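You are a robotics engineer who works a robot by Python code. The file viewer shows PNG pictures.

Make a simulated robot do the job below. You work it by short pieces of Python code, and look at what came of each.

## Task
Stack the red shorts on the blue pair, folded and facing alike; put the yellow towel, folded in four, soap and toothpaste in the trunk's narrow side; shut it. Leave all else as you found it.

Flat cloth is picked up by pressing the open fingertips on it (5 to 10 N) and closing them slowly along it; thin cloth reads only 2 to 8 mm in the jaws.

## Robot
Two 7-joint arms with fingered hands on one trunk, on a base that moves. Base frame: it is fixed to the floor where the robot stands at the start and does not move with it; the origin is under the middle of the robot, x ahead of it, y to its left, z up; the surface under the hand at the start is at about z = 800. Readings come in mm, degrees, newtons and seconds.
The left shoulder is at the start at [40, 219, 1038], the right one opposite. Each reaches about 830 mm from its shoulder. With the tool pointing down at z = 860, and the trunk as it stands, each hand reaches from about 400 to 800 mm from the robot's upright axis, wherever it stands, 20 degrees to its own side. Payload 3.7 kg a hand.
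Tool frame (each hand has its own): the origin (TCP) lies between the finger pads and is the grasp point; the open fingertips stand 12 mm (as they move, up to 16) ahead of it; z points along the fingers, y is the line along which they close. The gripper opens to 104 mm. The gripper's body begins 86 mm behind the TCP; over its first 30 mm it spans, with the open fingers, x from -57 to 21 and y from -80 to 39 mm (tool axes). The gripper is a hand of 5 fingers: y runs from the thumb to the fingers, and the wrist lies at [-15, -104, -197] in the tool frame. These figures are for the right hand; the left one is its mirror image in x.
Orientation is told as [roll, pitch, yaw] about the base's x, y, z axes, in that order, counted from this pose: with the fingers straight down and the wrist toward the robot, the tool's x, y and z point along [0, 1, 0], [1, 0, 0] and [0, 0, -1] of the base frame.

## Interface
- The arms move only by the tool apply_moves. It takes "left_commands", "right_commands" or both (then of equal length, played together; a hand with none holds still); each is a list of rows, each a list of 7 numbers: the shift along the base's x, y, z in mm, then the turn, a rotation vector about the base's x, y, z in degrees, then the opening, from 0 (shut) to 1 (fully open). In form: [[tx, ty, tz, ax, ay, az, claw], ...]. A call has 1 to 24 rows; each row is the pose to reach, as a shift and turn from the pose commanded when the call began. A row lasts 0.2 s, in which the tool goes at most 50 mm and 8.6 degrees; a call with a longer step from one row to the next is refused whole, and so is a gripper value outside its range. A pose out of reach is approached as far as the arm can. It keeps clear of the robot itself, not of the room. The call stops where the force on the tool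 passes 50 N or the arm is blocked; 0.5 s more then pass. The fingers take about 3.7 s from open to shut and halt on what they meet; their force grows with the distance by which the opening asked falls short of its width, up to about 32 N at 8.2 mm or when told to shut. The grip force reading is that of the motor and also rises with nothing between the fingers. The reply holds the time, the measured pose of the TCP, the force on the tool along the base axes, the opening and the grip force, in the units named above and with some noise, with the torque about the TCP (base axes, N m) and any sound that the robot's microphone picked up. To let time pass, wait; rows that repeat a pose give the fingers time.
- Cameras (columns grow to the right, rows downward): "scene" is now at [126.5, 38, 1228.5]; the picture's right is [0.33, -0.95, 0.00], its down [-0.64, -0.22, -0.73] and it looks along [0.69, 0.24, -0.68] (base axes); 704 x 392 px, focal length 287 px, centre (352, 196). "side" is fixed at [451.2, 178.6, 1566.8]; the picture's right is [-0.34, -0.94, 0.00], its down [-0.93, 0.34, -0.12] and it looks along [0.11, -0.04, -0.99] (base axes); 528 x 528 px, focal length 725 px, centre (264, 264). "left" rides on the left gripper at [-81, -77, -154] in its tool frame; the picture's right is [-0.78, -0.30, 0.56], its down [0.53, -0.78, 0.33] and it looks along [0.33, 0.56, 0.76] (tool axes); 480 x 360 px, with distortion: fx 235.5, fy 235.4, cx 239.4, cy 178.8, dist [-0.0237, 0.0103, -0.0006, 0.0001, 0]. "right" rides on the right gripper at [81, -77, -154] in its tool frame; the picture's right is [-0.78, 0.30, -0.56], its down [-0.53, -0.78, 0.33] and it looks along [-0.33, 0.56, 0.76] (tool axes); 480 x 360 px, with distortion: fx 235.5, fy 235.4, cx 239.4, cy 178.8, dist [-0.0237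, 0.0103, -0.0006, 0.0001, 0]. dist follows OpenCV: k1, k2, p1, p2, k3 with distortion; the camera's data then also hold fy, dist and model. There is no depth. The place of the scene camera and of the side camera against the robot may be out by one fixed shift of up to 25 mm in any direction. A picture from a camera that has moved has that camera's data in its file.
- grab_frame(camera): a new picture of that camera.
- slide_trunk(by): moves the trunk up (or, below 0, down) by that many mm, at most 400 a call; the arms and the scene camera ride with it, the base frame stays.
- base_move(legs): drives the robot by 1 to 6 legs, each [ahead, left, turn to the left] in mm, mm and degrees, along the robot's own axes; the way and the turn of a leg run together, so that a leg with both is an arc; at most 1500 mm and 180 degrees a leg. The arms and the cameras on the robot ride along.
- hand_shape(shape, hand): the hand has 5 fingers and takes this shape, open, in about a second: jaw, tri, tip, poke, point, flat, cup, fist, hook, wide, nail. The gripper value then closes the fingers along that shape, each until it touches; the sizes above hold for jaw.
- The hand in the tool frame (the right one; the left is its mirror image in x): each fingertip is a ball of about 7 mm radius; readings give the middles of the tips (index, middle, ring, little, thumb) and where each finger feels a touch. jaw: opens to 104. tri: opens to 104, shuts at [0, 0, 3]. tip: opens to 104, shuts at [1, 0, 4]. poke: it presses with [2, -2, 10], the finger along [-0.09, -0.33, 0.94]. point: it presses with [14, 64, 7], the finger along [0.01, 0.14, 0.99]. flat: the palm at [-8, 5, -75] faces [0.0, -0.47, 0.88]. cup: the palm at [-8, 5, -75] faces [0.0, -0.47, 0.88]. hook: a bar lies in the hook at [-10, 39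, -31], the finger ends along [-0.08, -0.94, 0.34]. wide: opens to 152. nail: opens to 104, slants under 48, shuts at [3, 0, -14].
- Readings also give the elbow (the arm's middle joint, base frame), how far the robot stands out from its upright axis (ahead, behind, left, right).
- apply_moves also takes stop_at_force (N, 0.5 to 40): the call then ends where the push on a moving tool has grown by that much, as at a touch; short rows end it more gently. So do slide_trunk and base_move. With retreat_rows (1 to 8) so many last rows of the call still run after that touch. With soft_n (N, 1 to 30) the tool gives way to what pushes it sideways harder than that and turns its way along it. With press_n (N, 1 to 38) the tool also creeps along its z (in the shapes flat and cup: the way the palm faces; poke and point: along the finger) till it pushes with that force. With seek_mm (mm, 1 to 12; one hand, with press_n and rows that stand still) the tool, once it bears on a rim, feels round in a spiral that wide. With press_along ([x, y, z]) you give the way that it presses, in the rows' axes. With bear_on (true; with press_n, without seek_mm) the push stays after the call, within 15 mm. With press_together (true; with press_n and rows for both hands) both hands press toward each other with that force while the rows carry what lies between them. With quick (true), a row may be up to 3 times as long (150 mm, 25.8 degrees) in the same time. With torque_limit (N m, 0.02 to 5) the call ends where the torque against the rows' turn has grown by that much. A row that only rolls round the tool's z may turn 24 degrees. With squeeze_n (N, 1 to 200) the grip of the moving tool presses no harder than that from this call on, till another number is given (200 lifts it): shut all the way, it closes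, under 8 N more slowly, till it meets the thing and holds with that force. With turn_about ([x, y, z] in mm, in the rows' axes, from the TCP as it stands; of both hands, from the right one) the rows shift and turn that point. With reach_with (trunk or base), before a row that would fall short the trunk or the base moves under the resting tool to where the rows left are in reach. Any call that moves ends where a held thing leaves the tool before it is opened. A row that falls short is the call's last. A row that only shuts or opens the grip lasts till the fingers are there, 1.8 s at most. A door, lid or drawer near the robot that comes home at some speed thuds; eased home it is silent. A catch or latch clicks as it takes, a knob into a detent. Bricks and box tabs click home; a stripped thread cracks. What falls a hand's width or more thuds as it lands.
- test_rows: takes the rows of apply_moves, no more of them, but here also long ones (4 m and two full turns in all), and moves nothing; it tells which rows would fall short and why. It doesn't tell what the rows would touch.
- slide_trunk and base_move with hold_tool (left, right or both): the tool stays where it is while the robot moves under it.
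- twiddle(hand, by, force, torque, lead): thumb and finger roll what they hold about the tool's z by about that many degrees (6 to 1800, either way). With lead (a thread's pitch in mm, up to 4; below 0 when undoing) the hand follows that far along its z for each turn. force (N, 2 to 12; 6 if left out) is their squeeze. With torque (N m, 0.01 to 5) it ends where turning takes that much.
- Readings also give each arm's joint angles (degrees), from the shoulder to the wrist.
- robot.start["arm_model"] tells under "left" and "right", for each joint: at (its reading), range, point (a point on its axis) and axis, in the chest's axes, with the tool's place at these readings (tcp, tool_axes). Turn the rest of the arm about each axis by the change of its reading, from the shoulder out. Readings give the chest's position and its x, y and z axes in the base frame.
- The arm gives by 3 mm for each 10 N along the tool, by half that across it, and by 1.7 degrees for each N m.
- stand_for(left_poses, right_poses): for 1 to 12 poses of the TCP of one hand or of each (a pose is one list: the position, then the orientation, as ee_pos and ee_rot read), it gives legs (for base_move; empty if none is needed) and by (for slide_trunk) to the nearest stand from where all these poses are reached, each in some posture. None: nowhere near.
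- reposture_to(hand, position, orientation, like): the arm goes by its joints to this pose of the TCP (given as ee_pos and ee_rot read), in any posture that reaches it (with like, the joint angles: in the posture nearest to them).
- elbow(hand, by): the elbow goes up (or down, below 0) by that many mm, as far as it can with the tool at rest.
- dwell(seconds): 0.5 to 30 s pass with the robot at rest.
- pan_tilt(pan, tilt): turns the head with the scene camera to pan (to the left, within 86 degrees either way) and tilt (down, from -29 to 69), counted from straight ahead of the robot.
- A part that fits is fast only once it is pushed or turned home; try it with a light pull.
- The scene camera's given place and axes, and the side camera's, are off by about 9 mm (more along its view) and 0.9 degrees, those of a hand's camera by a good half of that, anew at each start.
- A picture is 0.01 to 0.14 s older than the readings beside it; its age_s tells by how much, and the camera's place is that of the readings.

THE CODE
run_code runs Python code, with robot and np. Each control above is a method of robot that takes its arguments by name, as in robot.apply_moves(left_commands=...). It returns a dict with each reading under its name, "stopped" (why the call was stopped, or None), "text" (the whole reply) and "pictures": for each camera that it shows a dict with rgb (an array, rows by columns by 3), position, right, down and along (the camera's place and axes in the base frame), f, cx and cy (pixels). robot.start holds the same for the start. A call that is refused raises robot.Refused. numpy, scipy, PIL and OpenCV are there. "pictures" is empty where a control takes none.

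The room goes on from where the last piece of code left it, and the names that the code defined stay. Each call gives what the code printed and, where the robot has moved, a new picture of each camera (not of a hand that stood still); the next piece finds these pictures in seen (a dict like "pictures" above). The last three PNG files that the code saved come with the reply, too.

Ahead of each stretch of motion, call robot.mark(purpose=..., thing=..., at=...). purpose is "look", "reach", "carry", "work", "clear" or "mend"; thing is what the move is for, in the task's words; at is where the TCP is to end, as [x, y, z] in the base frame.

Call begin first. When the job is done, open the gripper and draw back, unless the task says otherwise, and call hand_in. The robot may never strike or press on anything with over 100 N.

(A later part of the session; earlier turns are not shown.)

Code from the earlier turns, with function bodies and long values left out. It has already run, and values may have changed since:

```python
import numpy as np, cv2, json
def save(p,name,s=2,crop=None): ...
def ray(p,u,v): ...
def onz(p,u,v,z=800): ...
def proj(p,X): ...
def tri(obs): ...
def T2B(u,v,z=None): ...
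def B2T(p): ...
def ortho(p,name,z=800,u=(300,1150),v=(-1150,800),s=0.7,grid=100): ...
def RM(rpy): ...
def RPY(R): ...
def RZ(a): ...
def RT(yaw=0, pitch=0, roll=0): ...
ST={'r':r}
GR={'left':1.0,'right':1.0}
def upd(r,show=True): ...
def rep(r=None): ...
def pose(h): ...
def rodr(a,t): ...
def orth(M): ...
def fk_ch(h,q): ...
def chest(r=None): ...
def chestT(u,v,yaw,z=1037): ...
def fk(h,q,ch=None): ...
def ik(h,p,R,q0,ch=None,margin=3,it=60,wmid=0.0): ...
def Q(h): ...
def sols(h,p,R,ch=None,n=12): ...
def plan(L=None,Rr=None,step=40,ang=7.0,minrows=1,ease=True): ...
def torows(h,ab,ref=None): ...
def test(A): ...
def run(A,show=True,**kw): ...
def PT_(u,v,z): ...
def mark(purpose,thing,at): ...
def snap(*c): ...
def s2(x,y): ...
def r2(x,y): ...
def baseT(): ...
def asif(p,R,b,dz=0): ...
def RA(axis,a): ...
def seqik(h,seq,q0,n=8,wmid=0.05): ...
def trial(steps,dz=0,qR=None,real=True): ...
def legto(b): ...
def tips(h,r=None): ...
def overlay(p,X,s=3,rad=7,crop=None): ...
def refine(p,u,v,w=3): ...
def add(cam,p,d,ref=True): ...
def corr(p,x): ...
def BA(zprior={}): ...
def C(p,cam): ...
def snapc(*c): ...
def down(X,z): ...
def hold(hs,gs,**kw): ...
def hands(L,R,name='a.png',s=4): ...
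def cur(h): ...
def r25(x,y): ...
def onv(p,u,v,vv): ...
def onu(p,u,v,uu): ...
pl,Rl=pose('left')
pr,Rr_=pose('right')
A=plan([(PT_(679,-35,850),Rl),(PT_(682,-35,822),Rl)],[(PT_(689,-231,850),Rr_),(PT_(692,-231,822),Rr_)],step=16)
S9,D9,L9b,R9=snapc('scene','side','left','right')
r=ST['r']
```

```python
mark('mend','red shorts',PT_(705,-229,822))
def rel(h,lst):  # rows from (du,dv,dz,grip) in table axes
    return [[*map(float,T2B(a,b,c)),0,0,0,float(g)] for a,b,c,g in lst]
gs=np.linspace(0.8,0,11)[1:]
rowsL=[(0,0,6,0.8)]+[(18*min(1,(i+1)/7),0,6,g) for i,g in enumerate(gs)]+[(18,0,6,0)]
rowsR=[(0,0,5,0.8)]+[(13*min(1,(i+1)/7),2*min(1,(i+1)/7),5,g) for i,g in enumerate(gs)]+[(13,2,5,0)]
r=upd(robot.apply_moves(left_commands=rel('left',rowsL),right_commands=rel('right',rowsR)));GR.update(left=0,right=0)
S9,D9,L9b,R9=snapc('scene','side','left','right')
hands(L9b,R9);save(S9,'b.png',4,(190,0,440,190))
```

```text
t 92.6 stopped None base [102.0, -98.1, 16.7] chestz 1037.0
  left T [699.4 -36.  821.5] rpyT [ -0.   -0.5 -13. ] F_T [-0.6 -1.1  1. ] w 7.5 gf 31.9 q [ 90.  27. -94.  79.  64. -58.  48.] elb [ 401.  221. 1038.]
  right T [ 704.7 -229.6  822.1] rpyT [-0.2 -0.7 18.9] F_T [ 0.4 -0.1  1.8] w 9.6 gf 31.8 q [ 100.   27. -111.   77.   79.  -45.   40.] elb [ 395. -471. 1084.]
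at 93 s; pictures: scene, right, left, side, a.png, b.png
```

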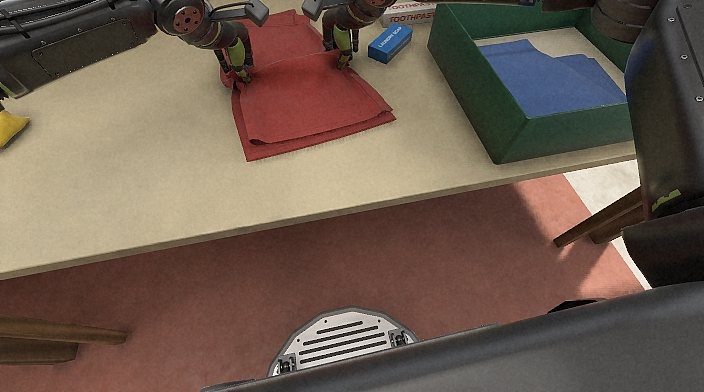

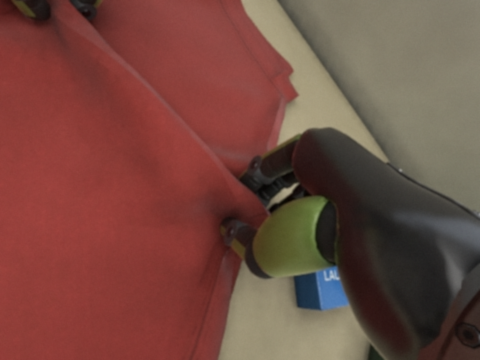

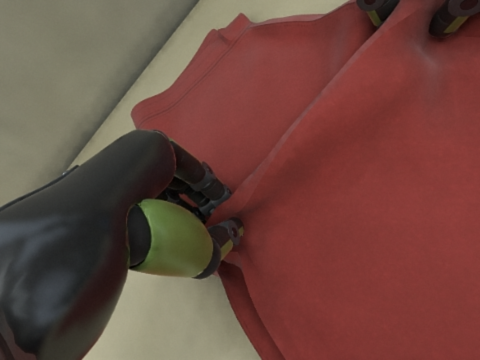

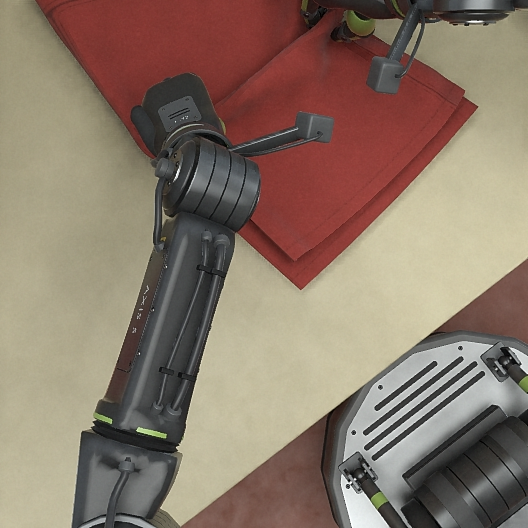

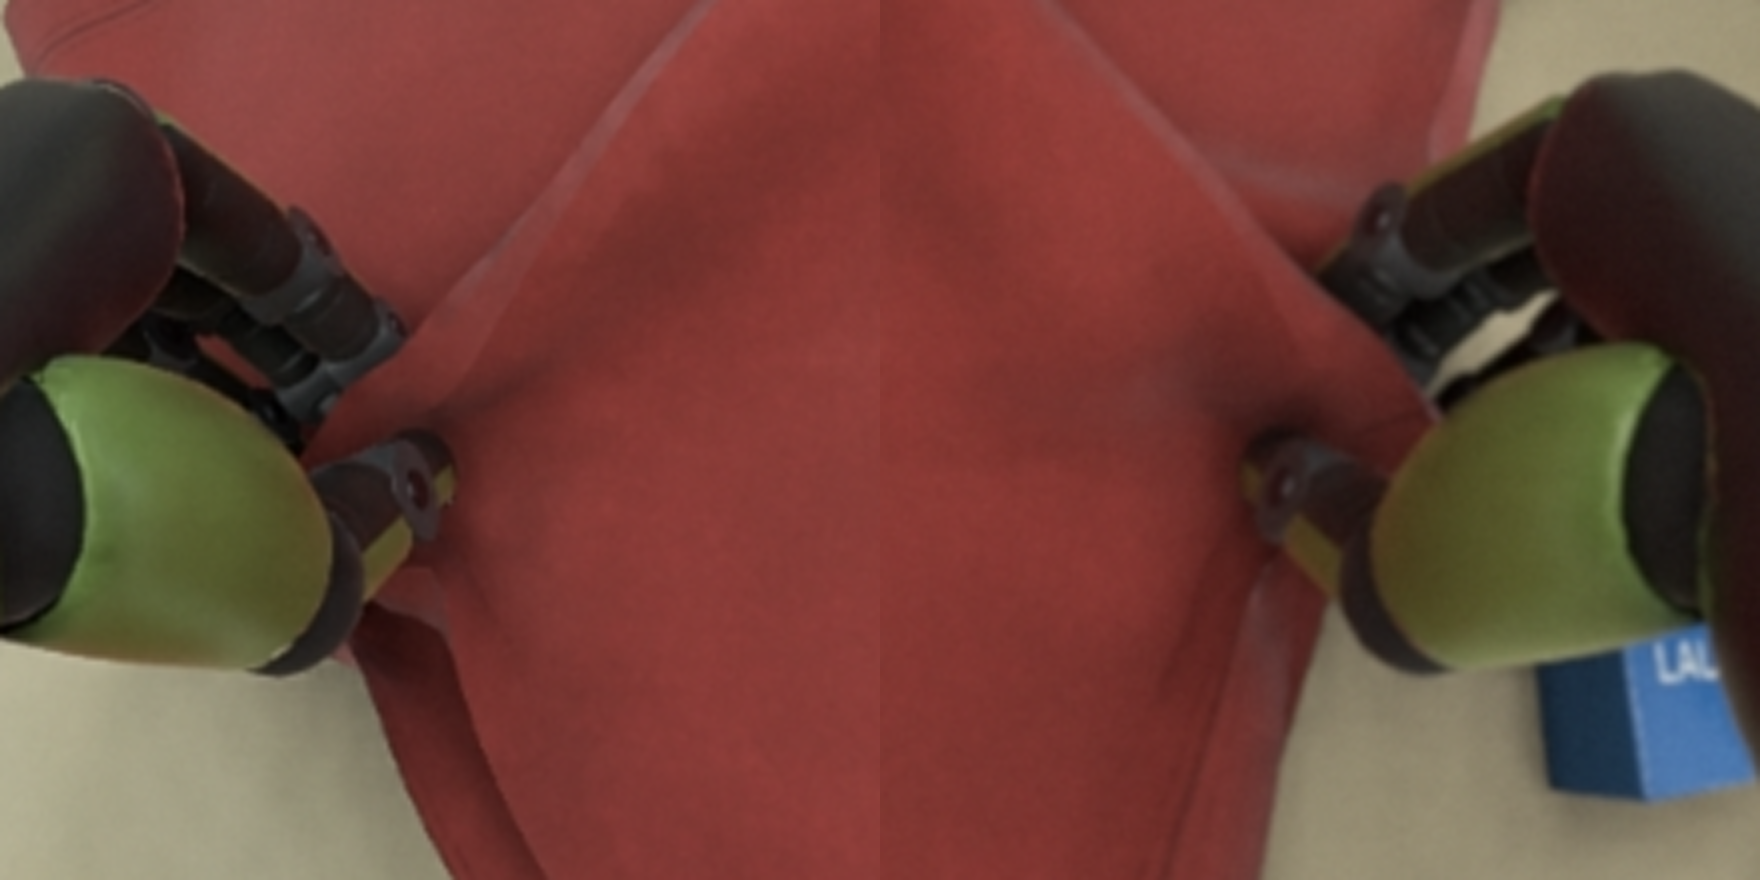

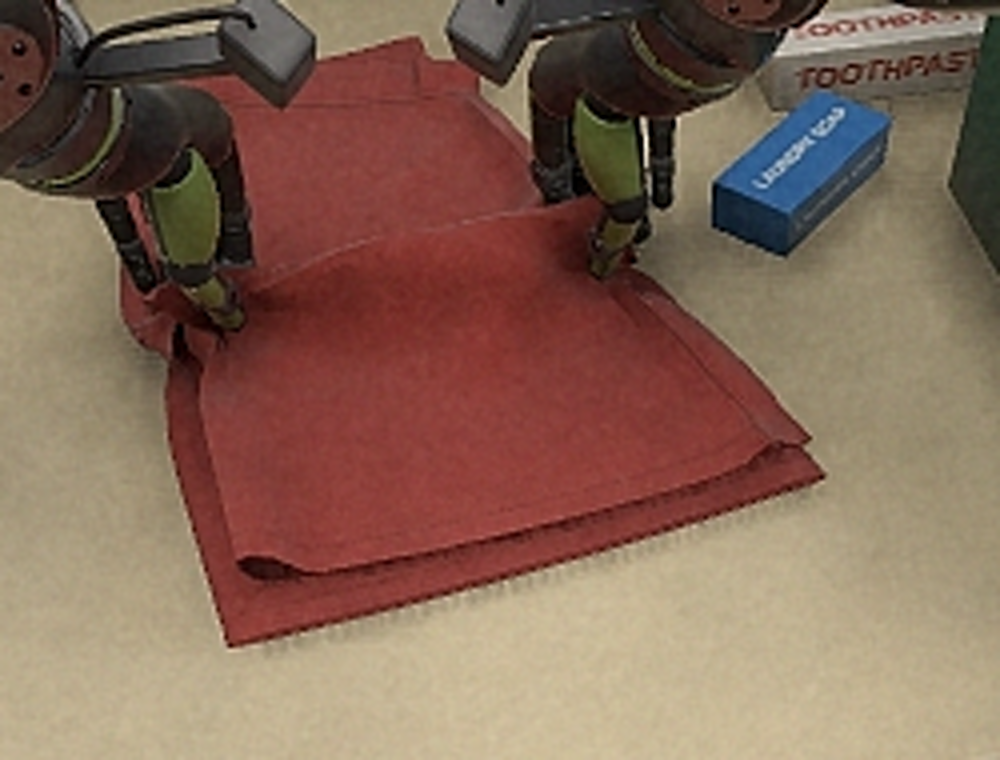

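```python
mark('carry','red shorts',PT_(705,-229,902))
pl,Rl=pose('left');pr,Rr_=pose('right')
A=plan([(pl+[0,0,80],Rl)],[(pr+[0,0,80],Rr_)],step=14);r=run(A)
S9,D9,L9b,R9=snapc('scene','side','left','right')
save(R9,'a.png',2.5);save(S9,'b.png',4,(190,0,440,190))
```

```text
t 95.3 stopped None base [102.0, -98.0, 16.7] chestz 1036.8
  left T [699.8 -36.2 901.3] rpyT [ -0.   -0.5 -13. ] F_T [ 0.2 -0.2 -0.6] w 2.7 gf 31.8 q [ 98.  27. -91.  78.  71. -65.  43.] elb [ 399.  220. 1077.]
  right T [ 704.8 -228.7  901.3] rpyT [-0.2 -0.6 19. ] F_T [-0.4  0.5 -1.2] w 6.6 gf 31.8 q [ 107.   27. -107.   76.   87.  -52.   34.] elb [ 387. -472. 1119.]
at 95 s; pictures: scene, right, left, side, a.png, b.png
```

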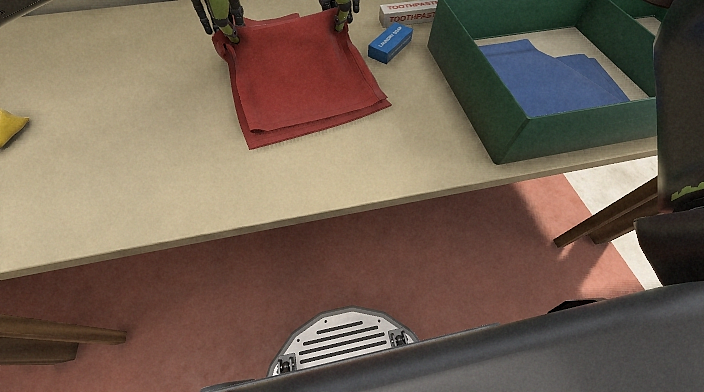

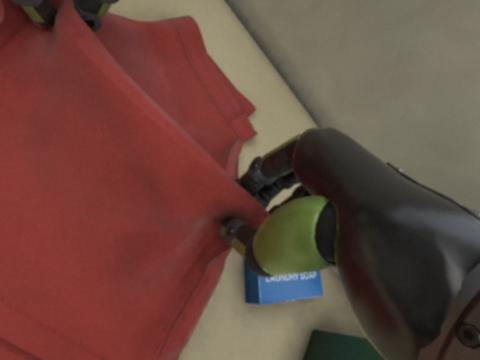

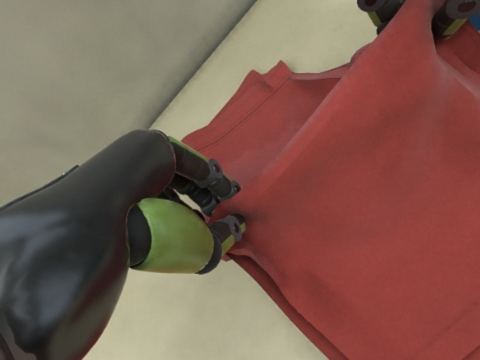

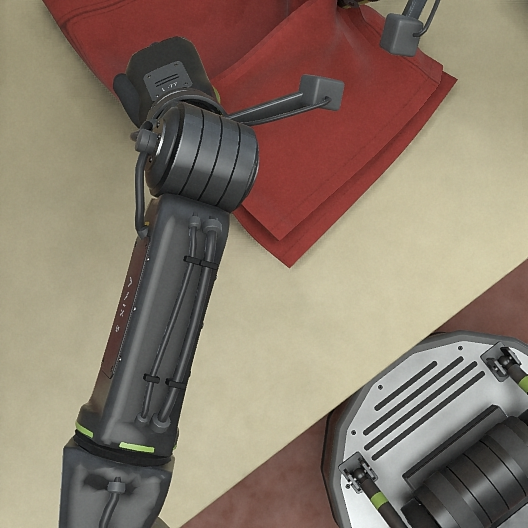

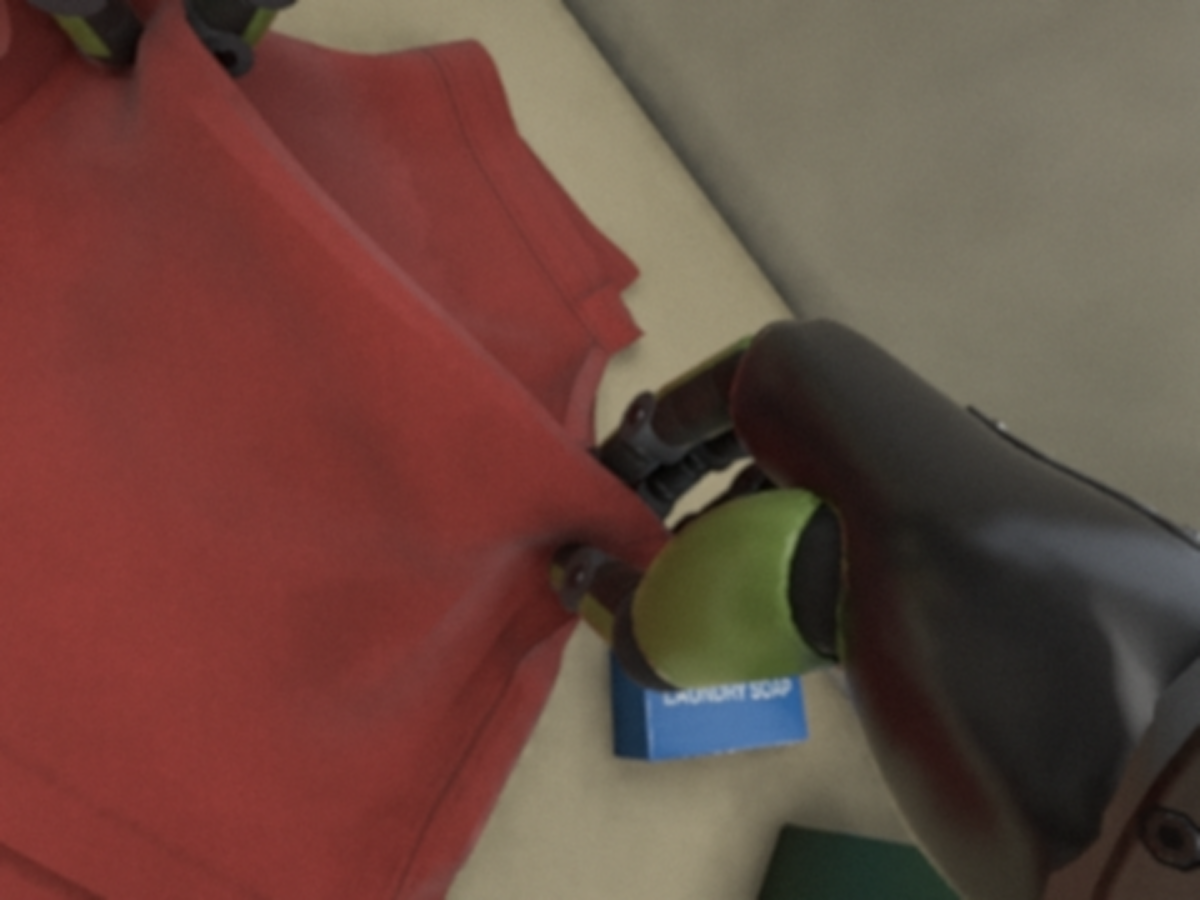

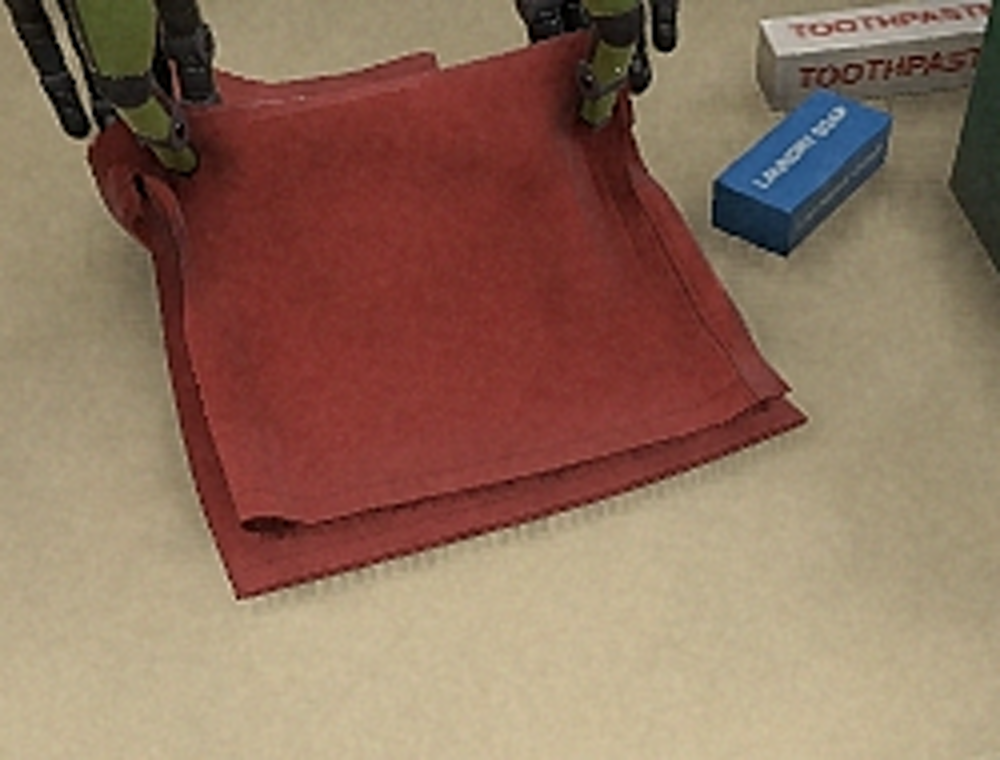

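```python
mark('carry','red shorts',PT_(690,-229,1175))
r=upd(robot.slide_trunk(by=190),False)
pl,Rl=pose('left');pr,Rr_=pose('right')
A=plan([(PT_(680,-35,1175),Rl)],[(PT_(680,-229,1175),RT(16))],step=20)
if test(A): r=run(A)
r=upd(robot.pan_tilt(pan=0,tilt=47),False)
S9,D9,L9b,R9=snapc('scene','side','left','right')
save(S9,'b.png',2)
```

```text
6 rows: every row is in reach
t 101.3 stopped None base [102.0, -98.0, 16.7] chestz 1227.0
  left T [ 679.9  -34.7 1176.8] rpyT [ -0.1  -0.5 -12.9] F_T [ 0.1 -0.3 -1.3] w 2.7 gf 31.9 q [105.  27. -86.  79.  77. -74.  41.] elb [ 390.  222. 1305.]
  right T [ 679.8 -228.2 1176.2] rpyT [ 0.1 -0.3 16.2] F_T [ 0.1 -0.  -1.3] w 6.6 gf 31.6 q [ 117.   28. -105.   79.   92.  -62.   37.] elb [ 369. -477. 1352.]
at 103 s; pictures: scene, right, left, side, b.png
```

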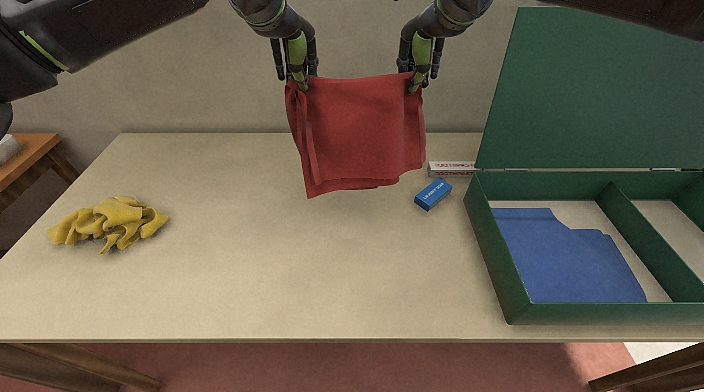

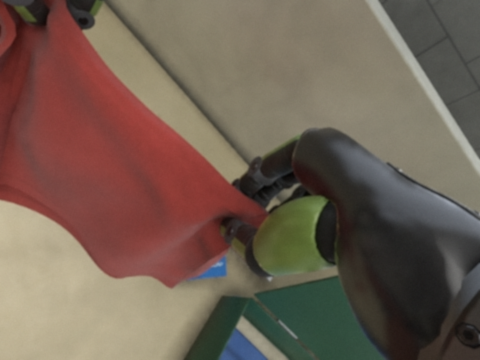

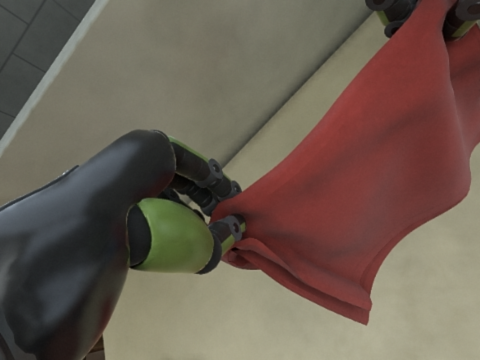

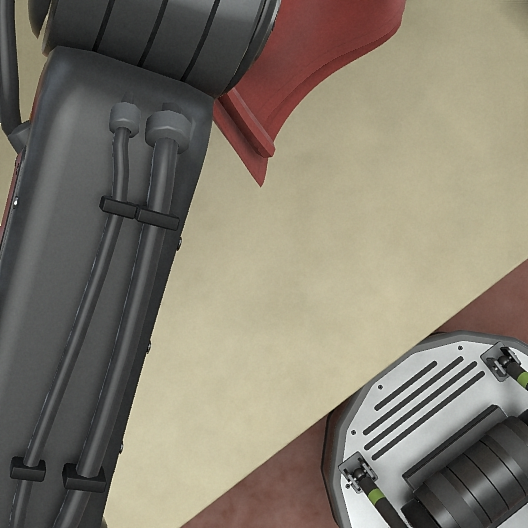

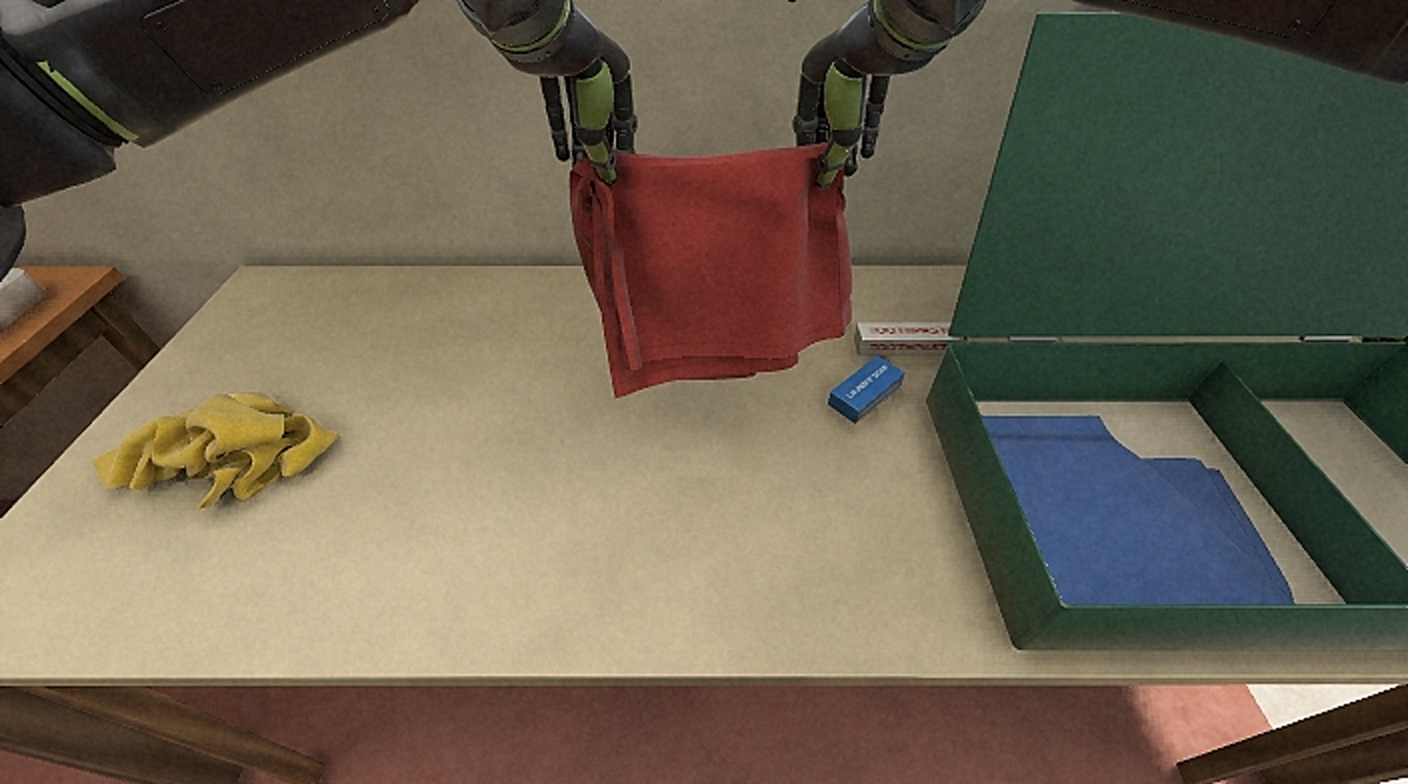

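```python
def h2(x,y): return (x/2-0.25,y/2-0.25)
print('lid',onv(S9,*h2(1036,14),-440),onv(S9,*h2(950,336),-440))
for n,a,z in[('rimBL',(951,345),909),('rimFL',(1063,605),909),('botFL',(1017,648),800),('botBL',(927,400),800),('bwR',(1099,416),811),('bhem',(1219,470),810),('divfloor',(1190,402),804),('floorBR',(1343,399),804),('divtop',(1224,363),880),('tabBL',(244,265),800)]:
    print(n,B2T(onz(S9,*h2(*a),z)))
print('legs corner',B2T(tri([(S9,*h2(616,397)),(L9b,367,324),(D9,262,186)])[0]))
save(S9,'a.png',5,(270,50,450,210));save(L9b,'b.png',2.5);save(R9,'c.png',2.5)
```

```text
lid [ 839.7 -440.  1254.9] [ 763.  -440.   918.4]
rimBL [ 756.3 -442.3  909. ]
rimFL [ 414.7 -442.2  909. ]
botFL [ 416.7 -445.4  800. ]
botBL [ 760.5 -442.9  800. ]
bwR [ 721.8 -664.5  811. ]
bhem [ 633.  -774.5  810. ]
divfloor [ 755.1 -811.5  804. ]
floorBR [  762.1 -1031.7   804. ]
divtop [ 755.1 -809.9  880. ]
tabBL [1092.8  727.   800. ]
legs corner [584.  -36.7 993.6]
at 103 s; pictures: a.png, b.png, c.png
```

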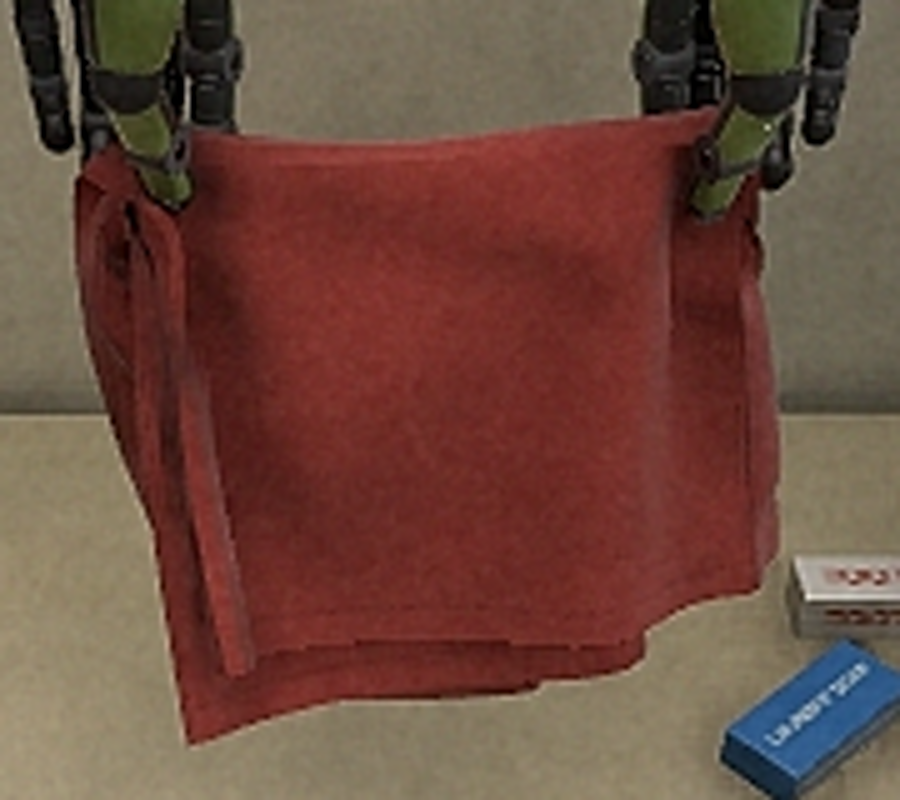

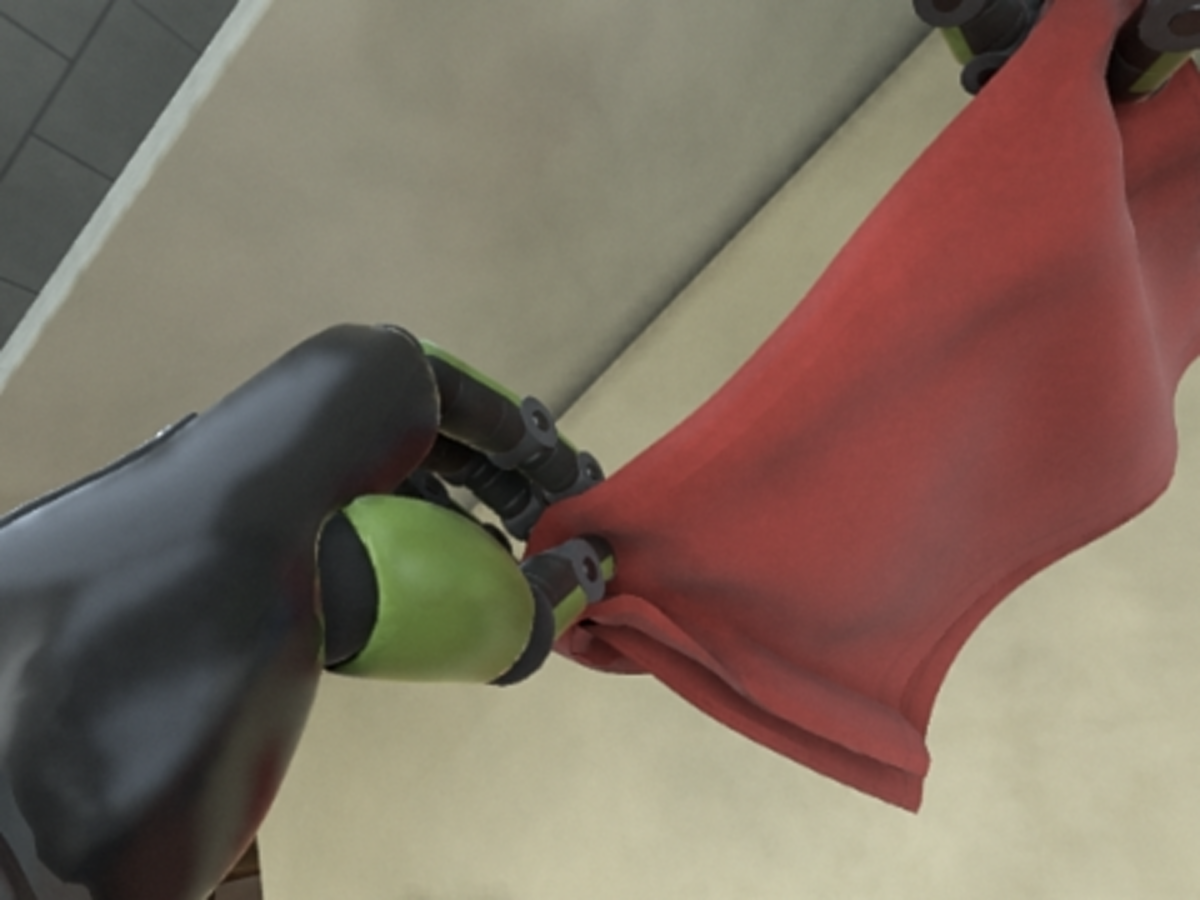

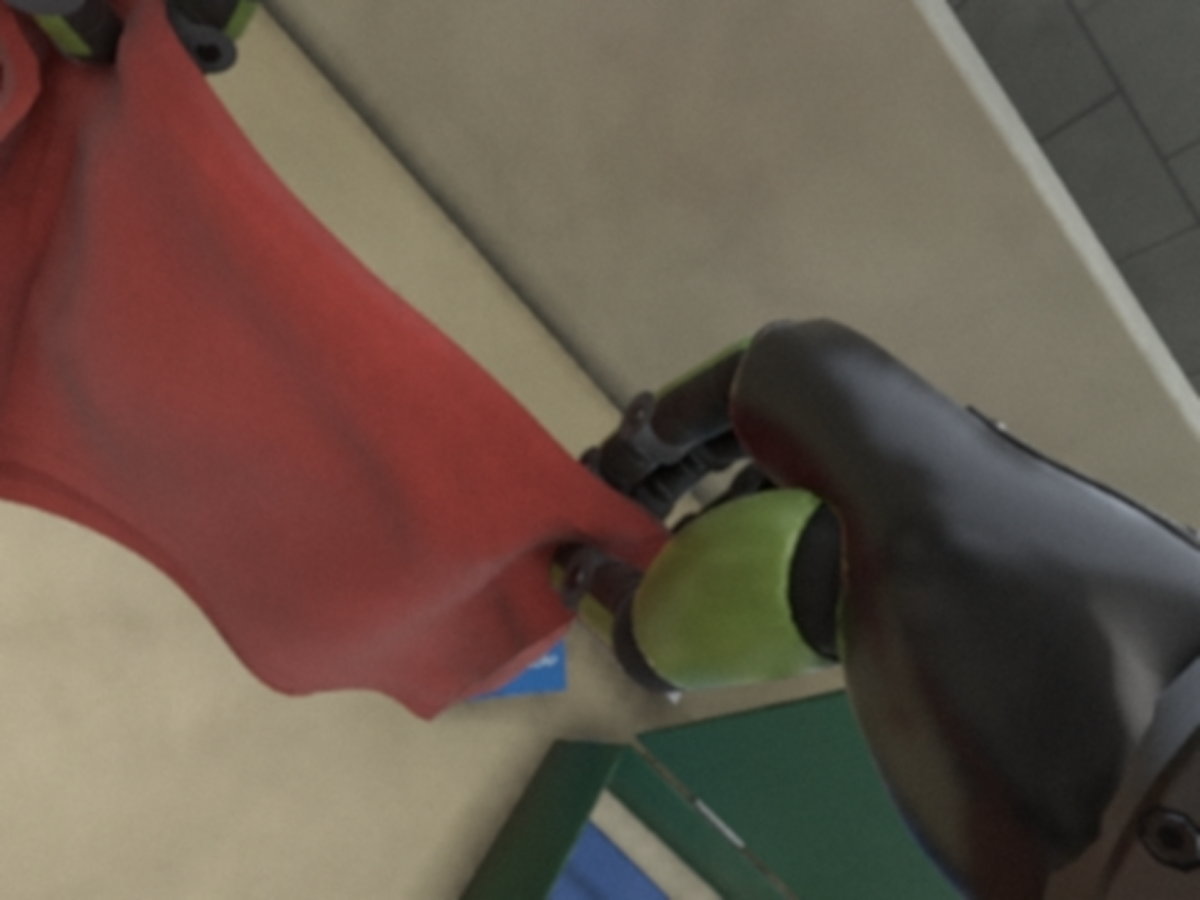

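```python
mark('carry','red shorts',PT_(680,-706,1180))
A=plan([(PT_(675,-33,1182),RA('v',-38)@RT(-11))],[(PT_(675,-231,1182),RA('v',-38)@RT(13))],step=20,ang=6)
if test(A): r=run(A)
Sa,Da,La,Ra=snapc('scene','side','left','right')
save(Sa,'a.png',5,(270,40,450,210));save(La,'b.png',2);save(Ra,'c.png',2)
```

```text
8 rows: every row is in reach
t 105.1 stopped None base [102.0, -98.0, 16.7] chestz 1226.5
  left T [ 675.4  -33.  1181.7] rpyT [  8.8 -37.1 -14.3] F_T [ 0.2 -0.8 -1.3] w 2.4 gf 32.1 q [101.  38. -93. 111.  26. -67.  76.] elb [ 366.  276. 1274.]
  right T [ 674.5 -230.9 1182. ] rpyT [ -9.6 -36.7  15.7] F_T [-0.1  1.1 -1.7] w 5.7 gf 32.1 q [ 114.   39. -110.  112.   28.  -59.   85.] elb [ 346. -529. 1326.]
at 106 s; pictures: scene, right, left, side, a.png, b.png, c.png
```

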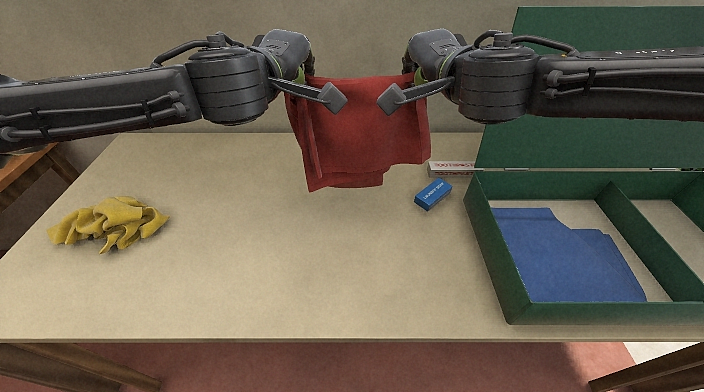

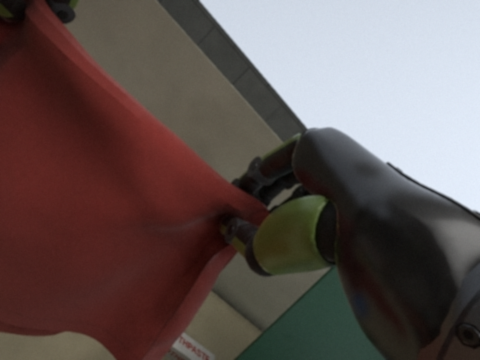

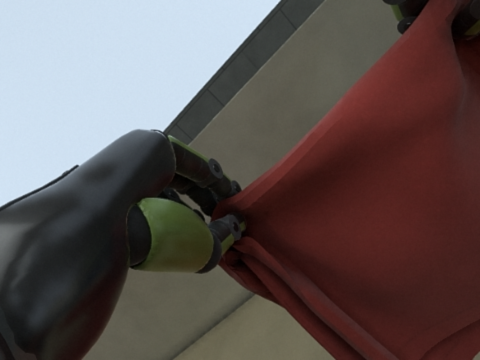

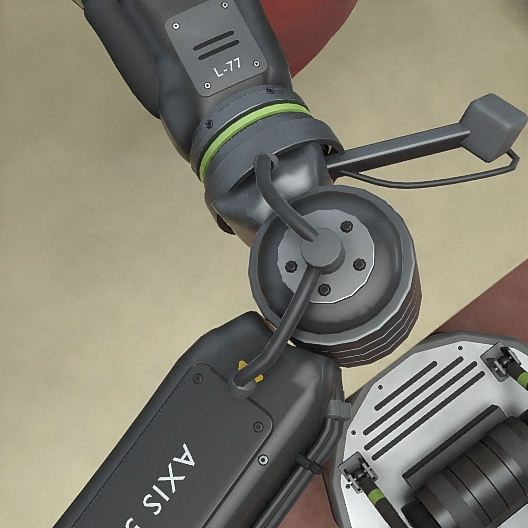

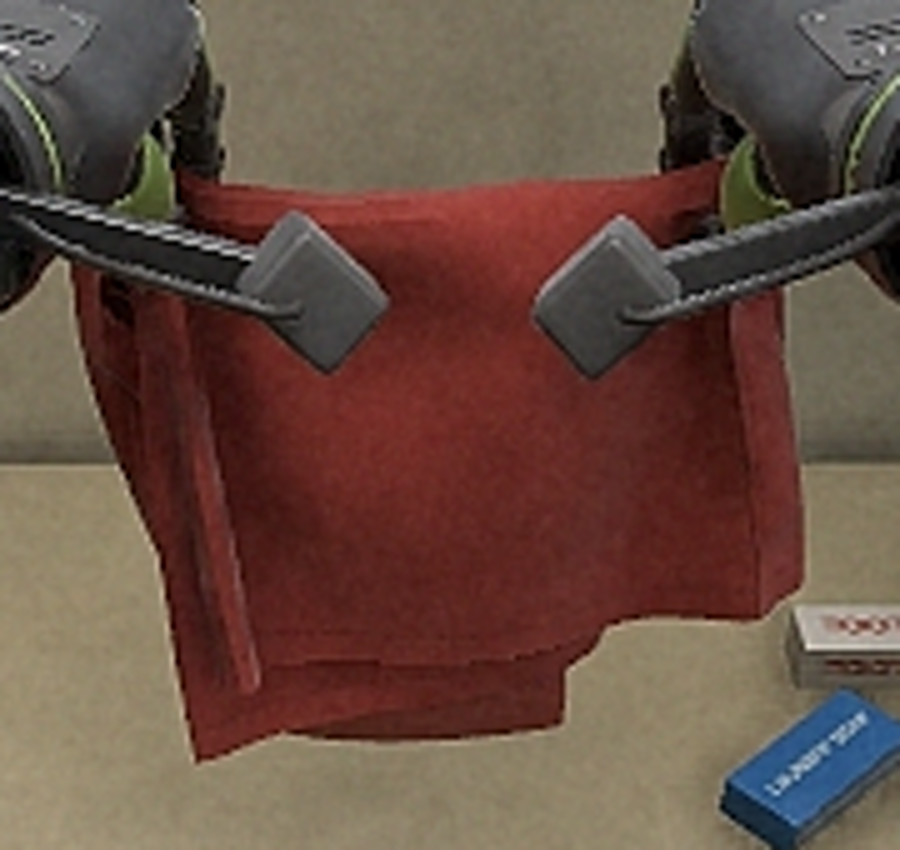

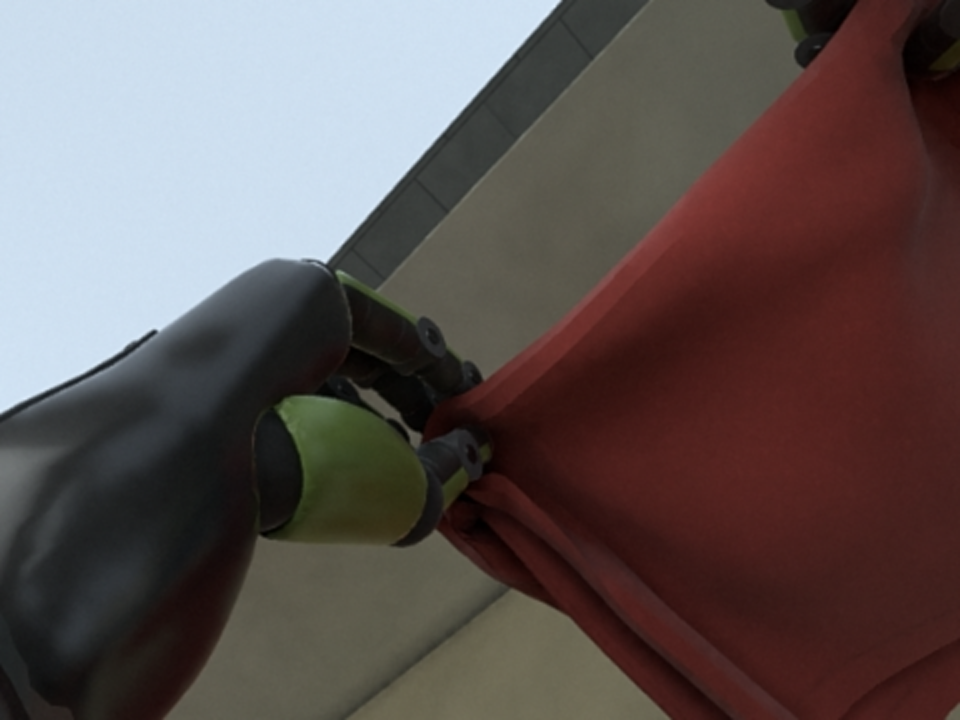

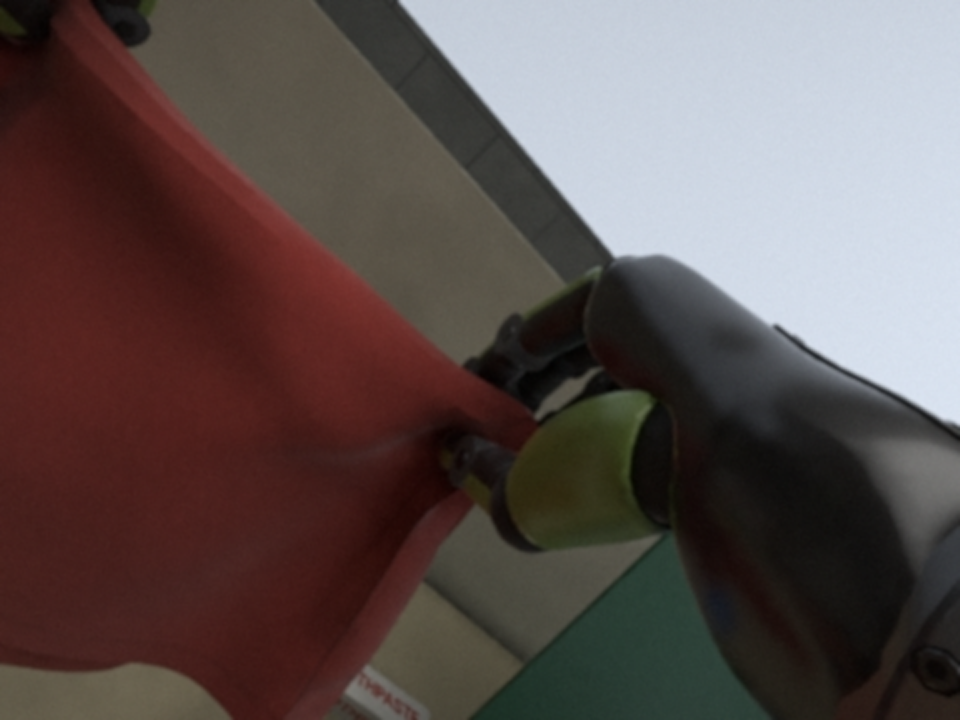

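```python
def a5(x,y): return (270+x/5-0.4,40+y/5-0.4)
for n,a in[('inner',(197,762)),('inner top',(250,692)),('mid hem',(420,690)),('right hem',(760,615)),('waist mid',(400,740)),('waist R',(563,724))]:
    print(n,[ (B2T(onz(Sa,*a5(*a),z)).round()) for z in(1020,990,960,940)])
print(B2T(tri([(Sa,*a5(760,615)),(Ra,135,372)])[0]))
```

```text
inner [array([ 574.,  -46., 1020.]), array([603., -40., 990.]), array([632., -33., 960.]), array([652., -29., 940.])]
inner top [array([ 612.,  -63., 1020.]), array([645., -57., 990.]), array([677., -52., 960.]), array([698., -49., 940.])]
mid hem [array([ 614., -129., 1020.]), array([ 646., -129.,  990.]), array([ 679., -129.,  960.]), array([ 700., -129.,  940.])]
right hem [array([ 660., -270., 1020.]), array([ 696., -281.,  990.]), array([ 732., -292.,  960.]), array([ 756., -299.,  940.])]
waist mid [array([ 586., -122., 1020.]), array([ 616., -121.,  990.]), array([ 646., -121.,  960.]), array([ 667., -120.,  940.])]
waist R [array([ 595., -184., 1020.]), array([ 626., -188.,  990.]), array([ 657., -193.,  960.]), array([ 677., -195.,  940.])]
[ 667.7 -273.  1014.3]
at 106 s; pictures: none, as the robot has not moved
```

```python
mark('carry','red shorts',PT_(730,-707,1045))
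b=baseT();r=upd(robot.base_move(legs=[legto((b[0],b[1]-476,0))]));print(baseT())
PL=lambda u,z,pit,yw=11,g=0:(PT_(u,-510,z),RA('v',-pit)@RT(-yw),g)
PR=lambda u,z,pit,yw=13,g=0:(PT_(u,-708,z),RA('v',-pit)@RT(yw),g)
A=plan([PL(712,1150,38),PL(730,1085,38),PL(730,1042,38)],[PR(712,1150,38),PR(730,1085,38),PR(730,1042,38)],step=18)
if test(A): r=run(A)
Sa,La,Ra=snapc('scene','left','right')
save(Sa,'a.png',4,(220,80,500,330))
```

```text
t 109.3 stopped None base [236.5, -547.6, 16.7] chestz 1226.2
  left T [ 673.9 -503.5 1182.1] rpyT [  8.8 -37.  -14.3] F_T [ 0.2 -0.9 -1.2] w 2.4 gf 32.1 q [101.  38. -93. 112.  26. -67.  76.] elb [ 366. -193. 1274.]
  right T [ 673.9 -701.4 1181.7] rpyT [ -9.7 -36.6  15.7] F_T [ 0.   1.  -0.7] w 5.7 gf 32.0 q [ 114.   39. -110.  112.   28.  -59.   85.] elb [ 346. -998. 1326.]
(np.float64(67.09789141522111), np.float64(-592.7021874159326), np.float64(-0.1999999999999993))
11 rows: every row is in reach
t 112.6 stopped None base [236.5, -547.6, 16.7] chestz 1227.3
  left T [ 729.7 -509.2 1042. ] rpyT [  8.4 -37.  -13.7] F_T [ 0.1 -0.3 -0.7] w 2.4 gf 32.3 q [ 83.  32. -97.  96.   5. -57.  85.] elb [ 386. -223. 1193.]
  right T [ 729.8 -706.6 1042.3] rpyT [ -9.9 -36.9  16.4] F_T [-0.1  0.  -0.9] w 5.7 gf 32.2 q [  94.   35. -112.   97.    5.  -51.   95.] elb [ 378. -978. 1238.]
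at 113 s; pictures: scene, right, left, side, a.png
```

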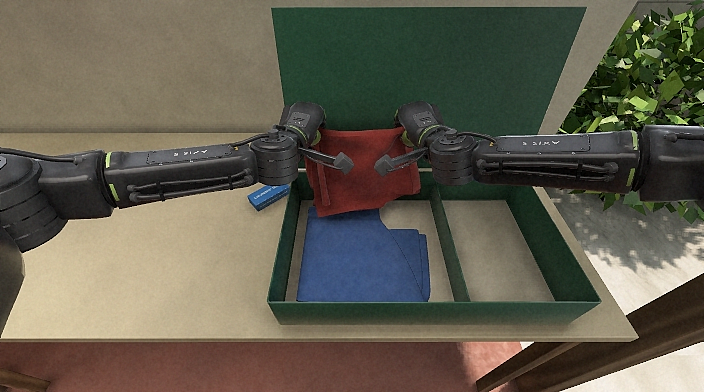

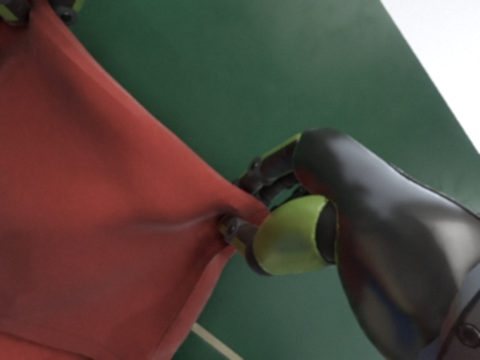

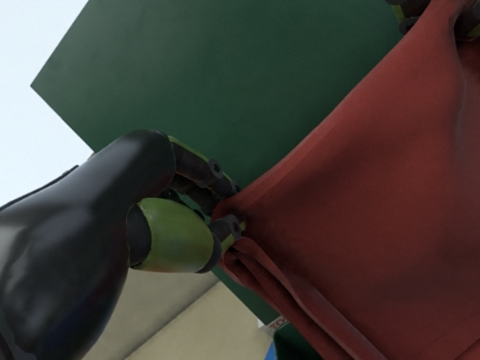

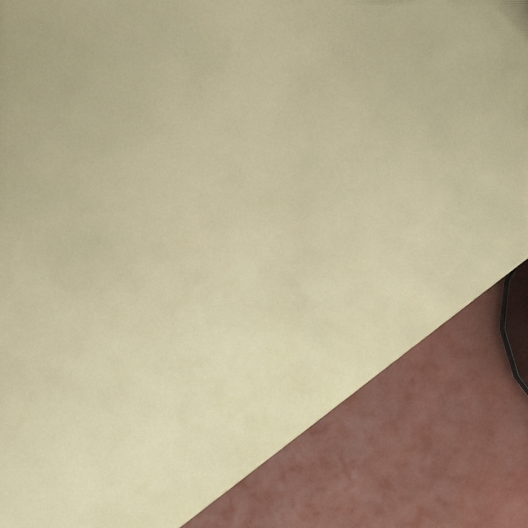

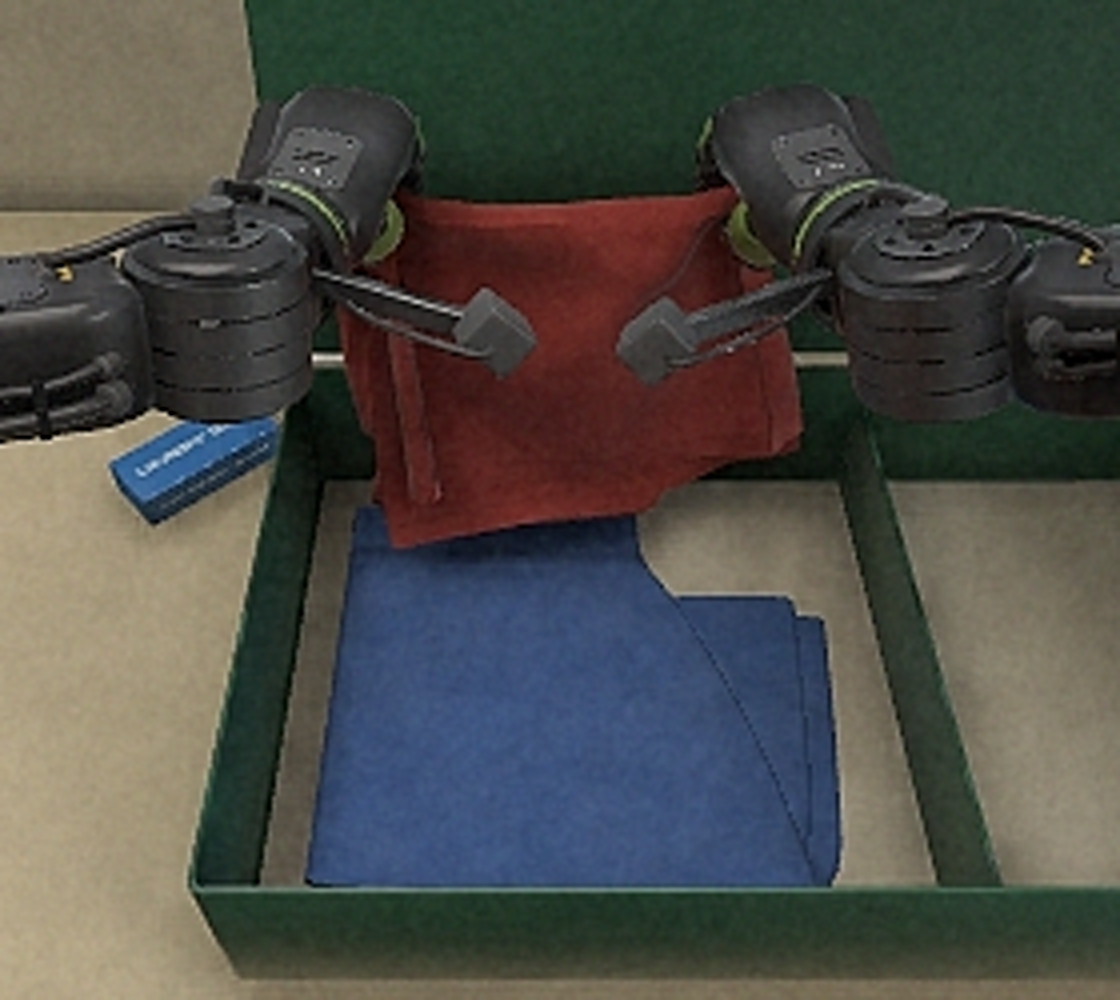

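```python
def a4(x,y): return (220+x/4-0.375,80+y/4-0.375)
for n,a,z in[('blue BL',(355,506),811),('blue FL',(306,882),811),('bwR',(636,516),811),('bhem',(823,618),809),('rimFL',(190,886),909),('div',(1000,886),880),('floorBL',(323,481),804),('divfloor',(839,481),804)]:
    print(n,B2T(onz(Sa,*a4(*a),z)))
A=plan([PL(714,1008,38),PL(665,988,38),PL(610,975,36)],[PR(714,1000,38),PR(665,978,38),PR(610,968,36)],step=14)
if test(A): r=run(A)
Sa,La,Ra=snapc('scene','left','right')
save(Sa,'a.png',4,(220,80,500,330));save(La,'b.png',2);save(Ra,'c.png',2)
```

```text
blue BL [ 723.9 -473.9  811. ]
blue FL [ 457.9 -477.7  811. ]
bwR [ 715.8 -667.2  811. ]
bhem [ 632.5 -781.3  809. ]
rimFL [ 413.2 -446.8  909. ]
div [ 428.1 -816.4  880. ]
floorBL [ 753.7 -446.9  804. ]
divfloor [ 755.7 -814.3  804. ]
13 rows: every row is in reach
t 116.5 stopped None base [236.5, -547.6, 16.7] chestz 1227.2
  left T [ 610.3 -510.   975.1] rpyT [  7.8 -35.6 -13.4] F_T [ 0.3 -0.8 -0.5] w 2.4 gf 31.6 q [  73.   38. -101.  117.   -8.  -74.   92.] elb [ 359. -195. 1146.]
  right T [ 610.1 -709.   968. ] rpyT [ -9.7 -34.9  15.9] F_T [ 0.2  1.9 -0.5] w 5.7 gf 31.8 q [  83.   41. -115.  118.   -8.  -69.  100.] elb [  355. -1008.  1191.]
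at 117 s; pictures: scene, right, left, side, a.png, b.png, c.png
```

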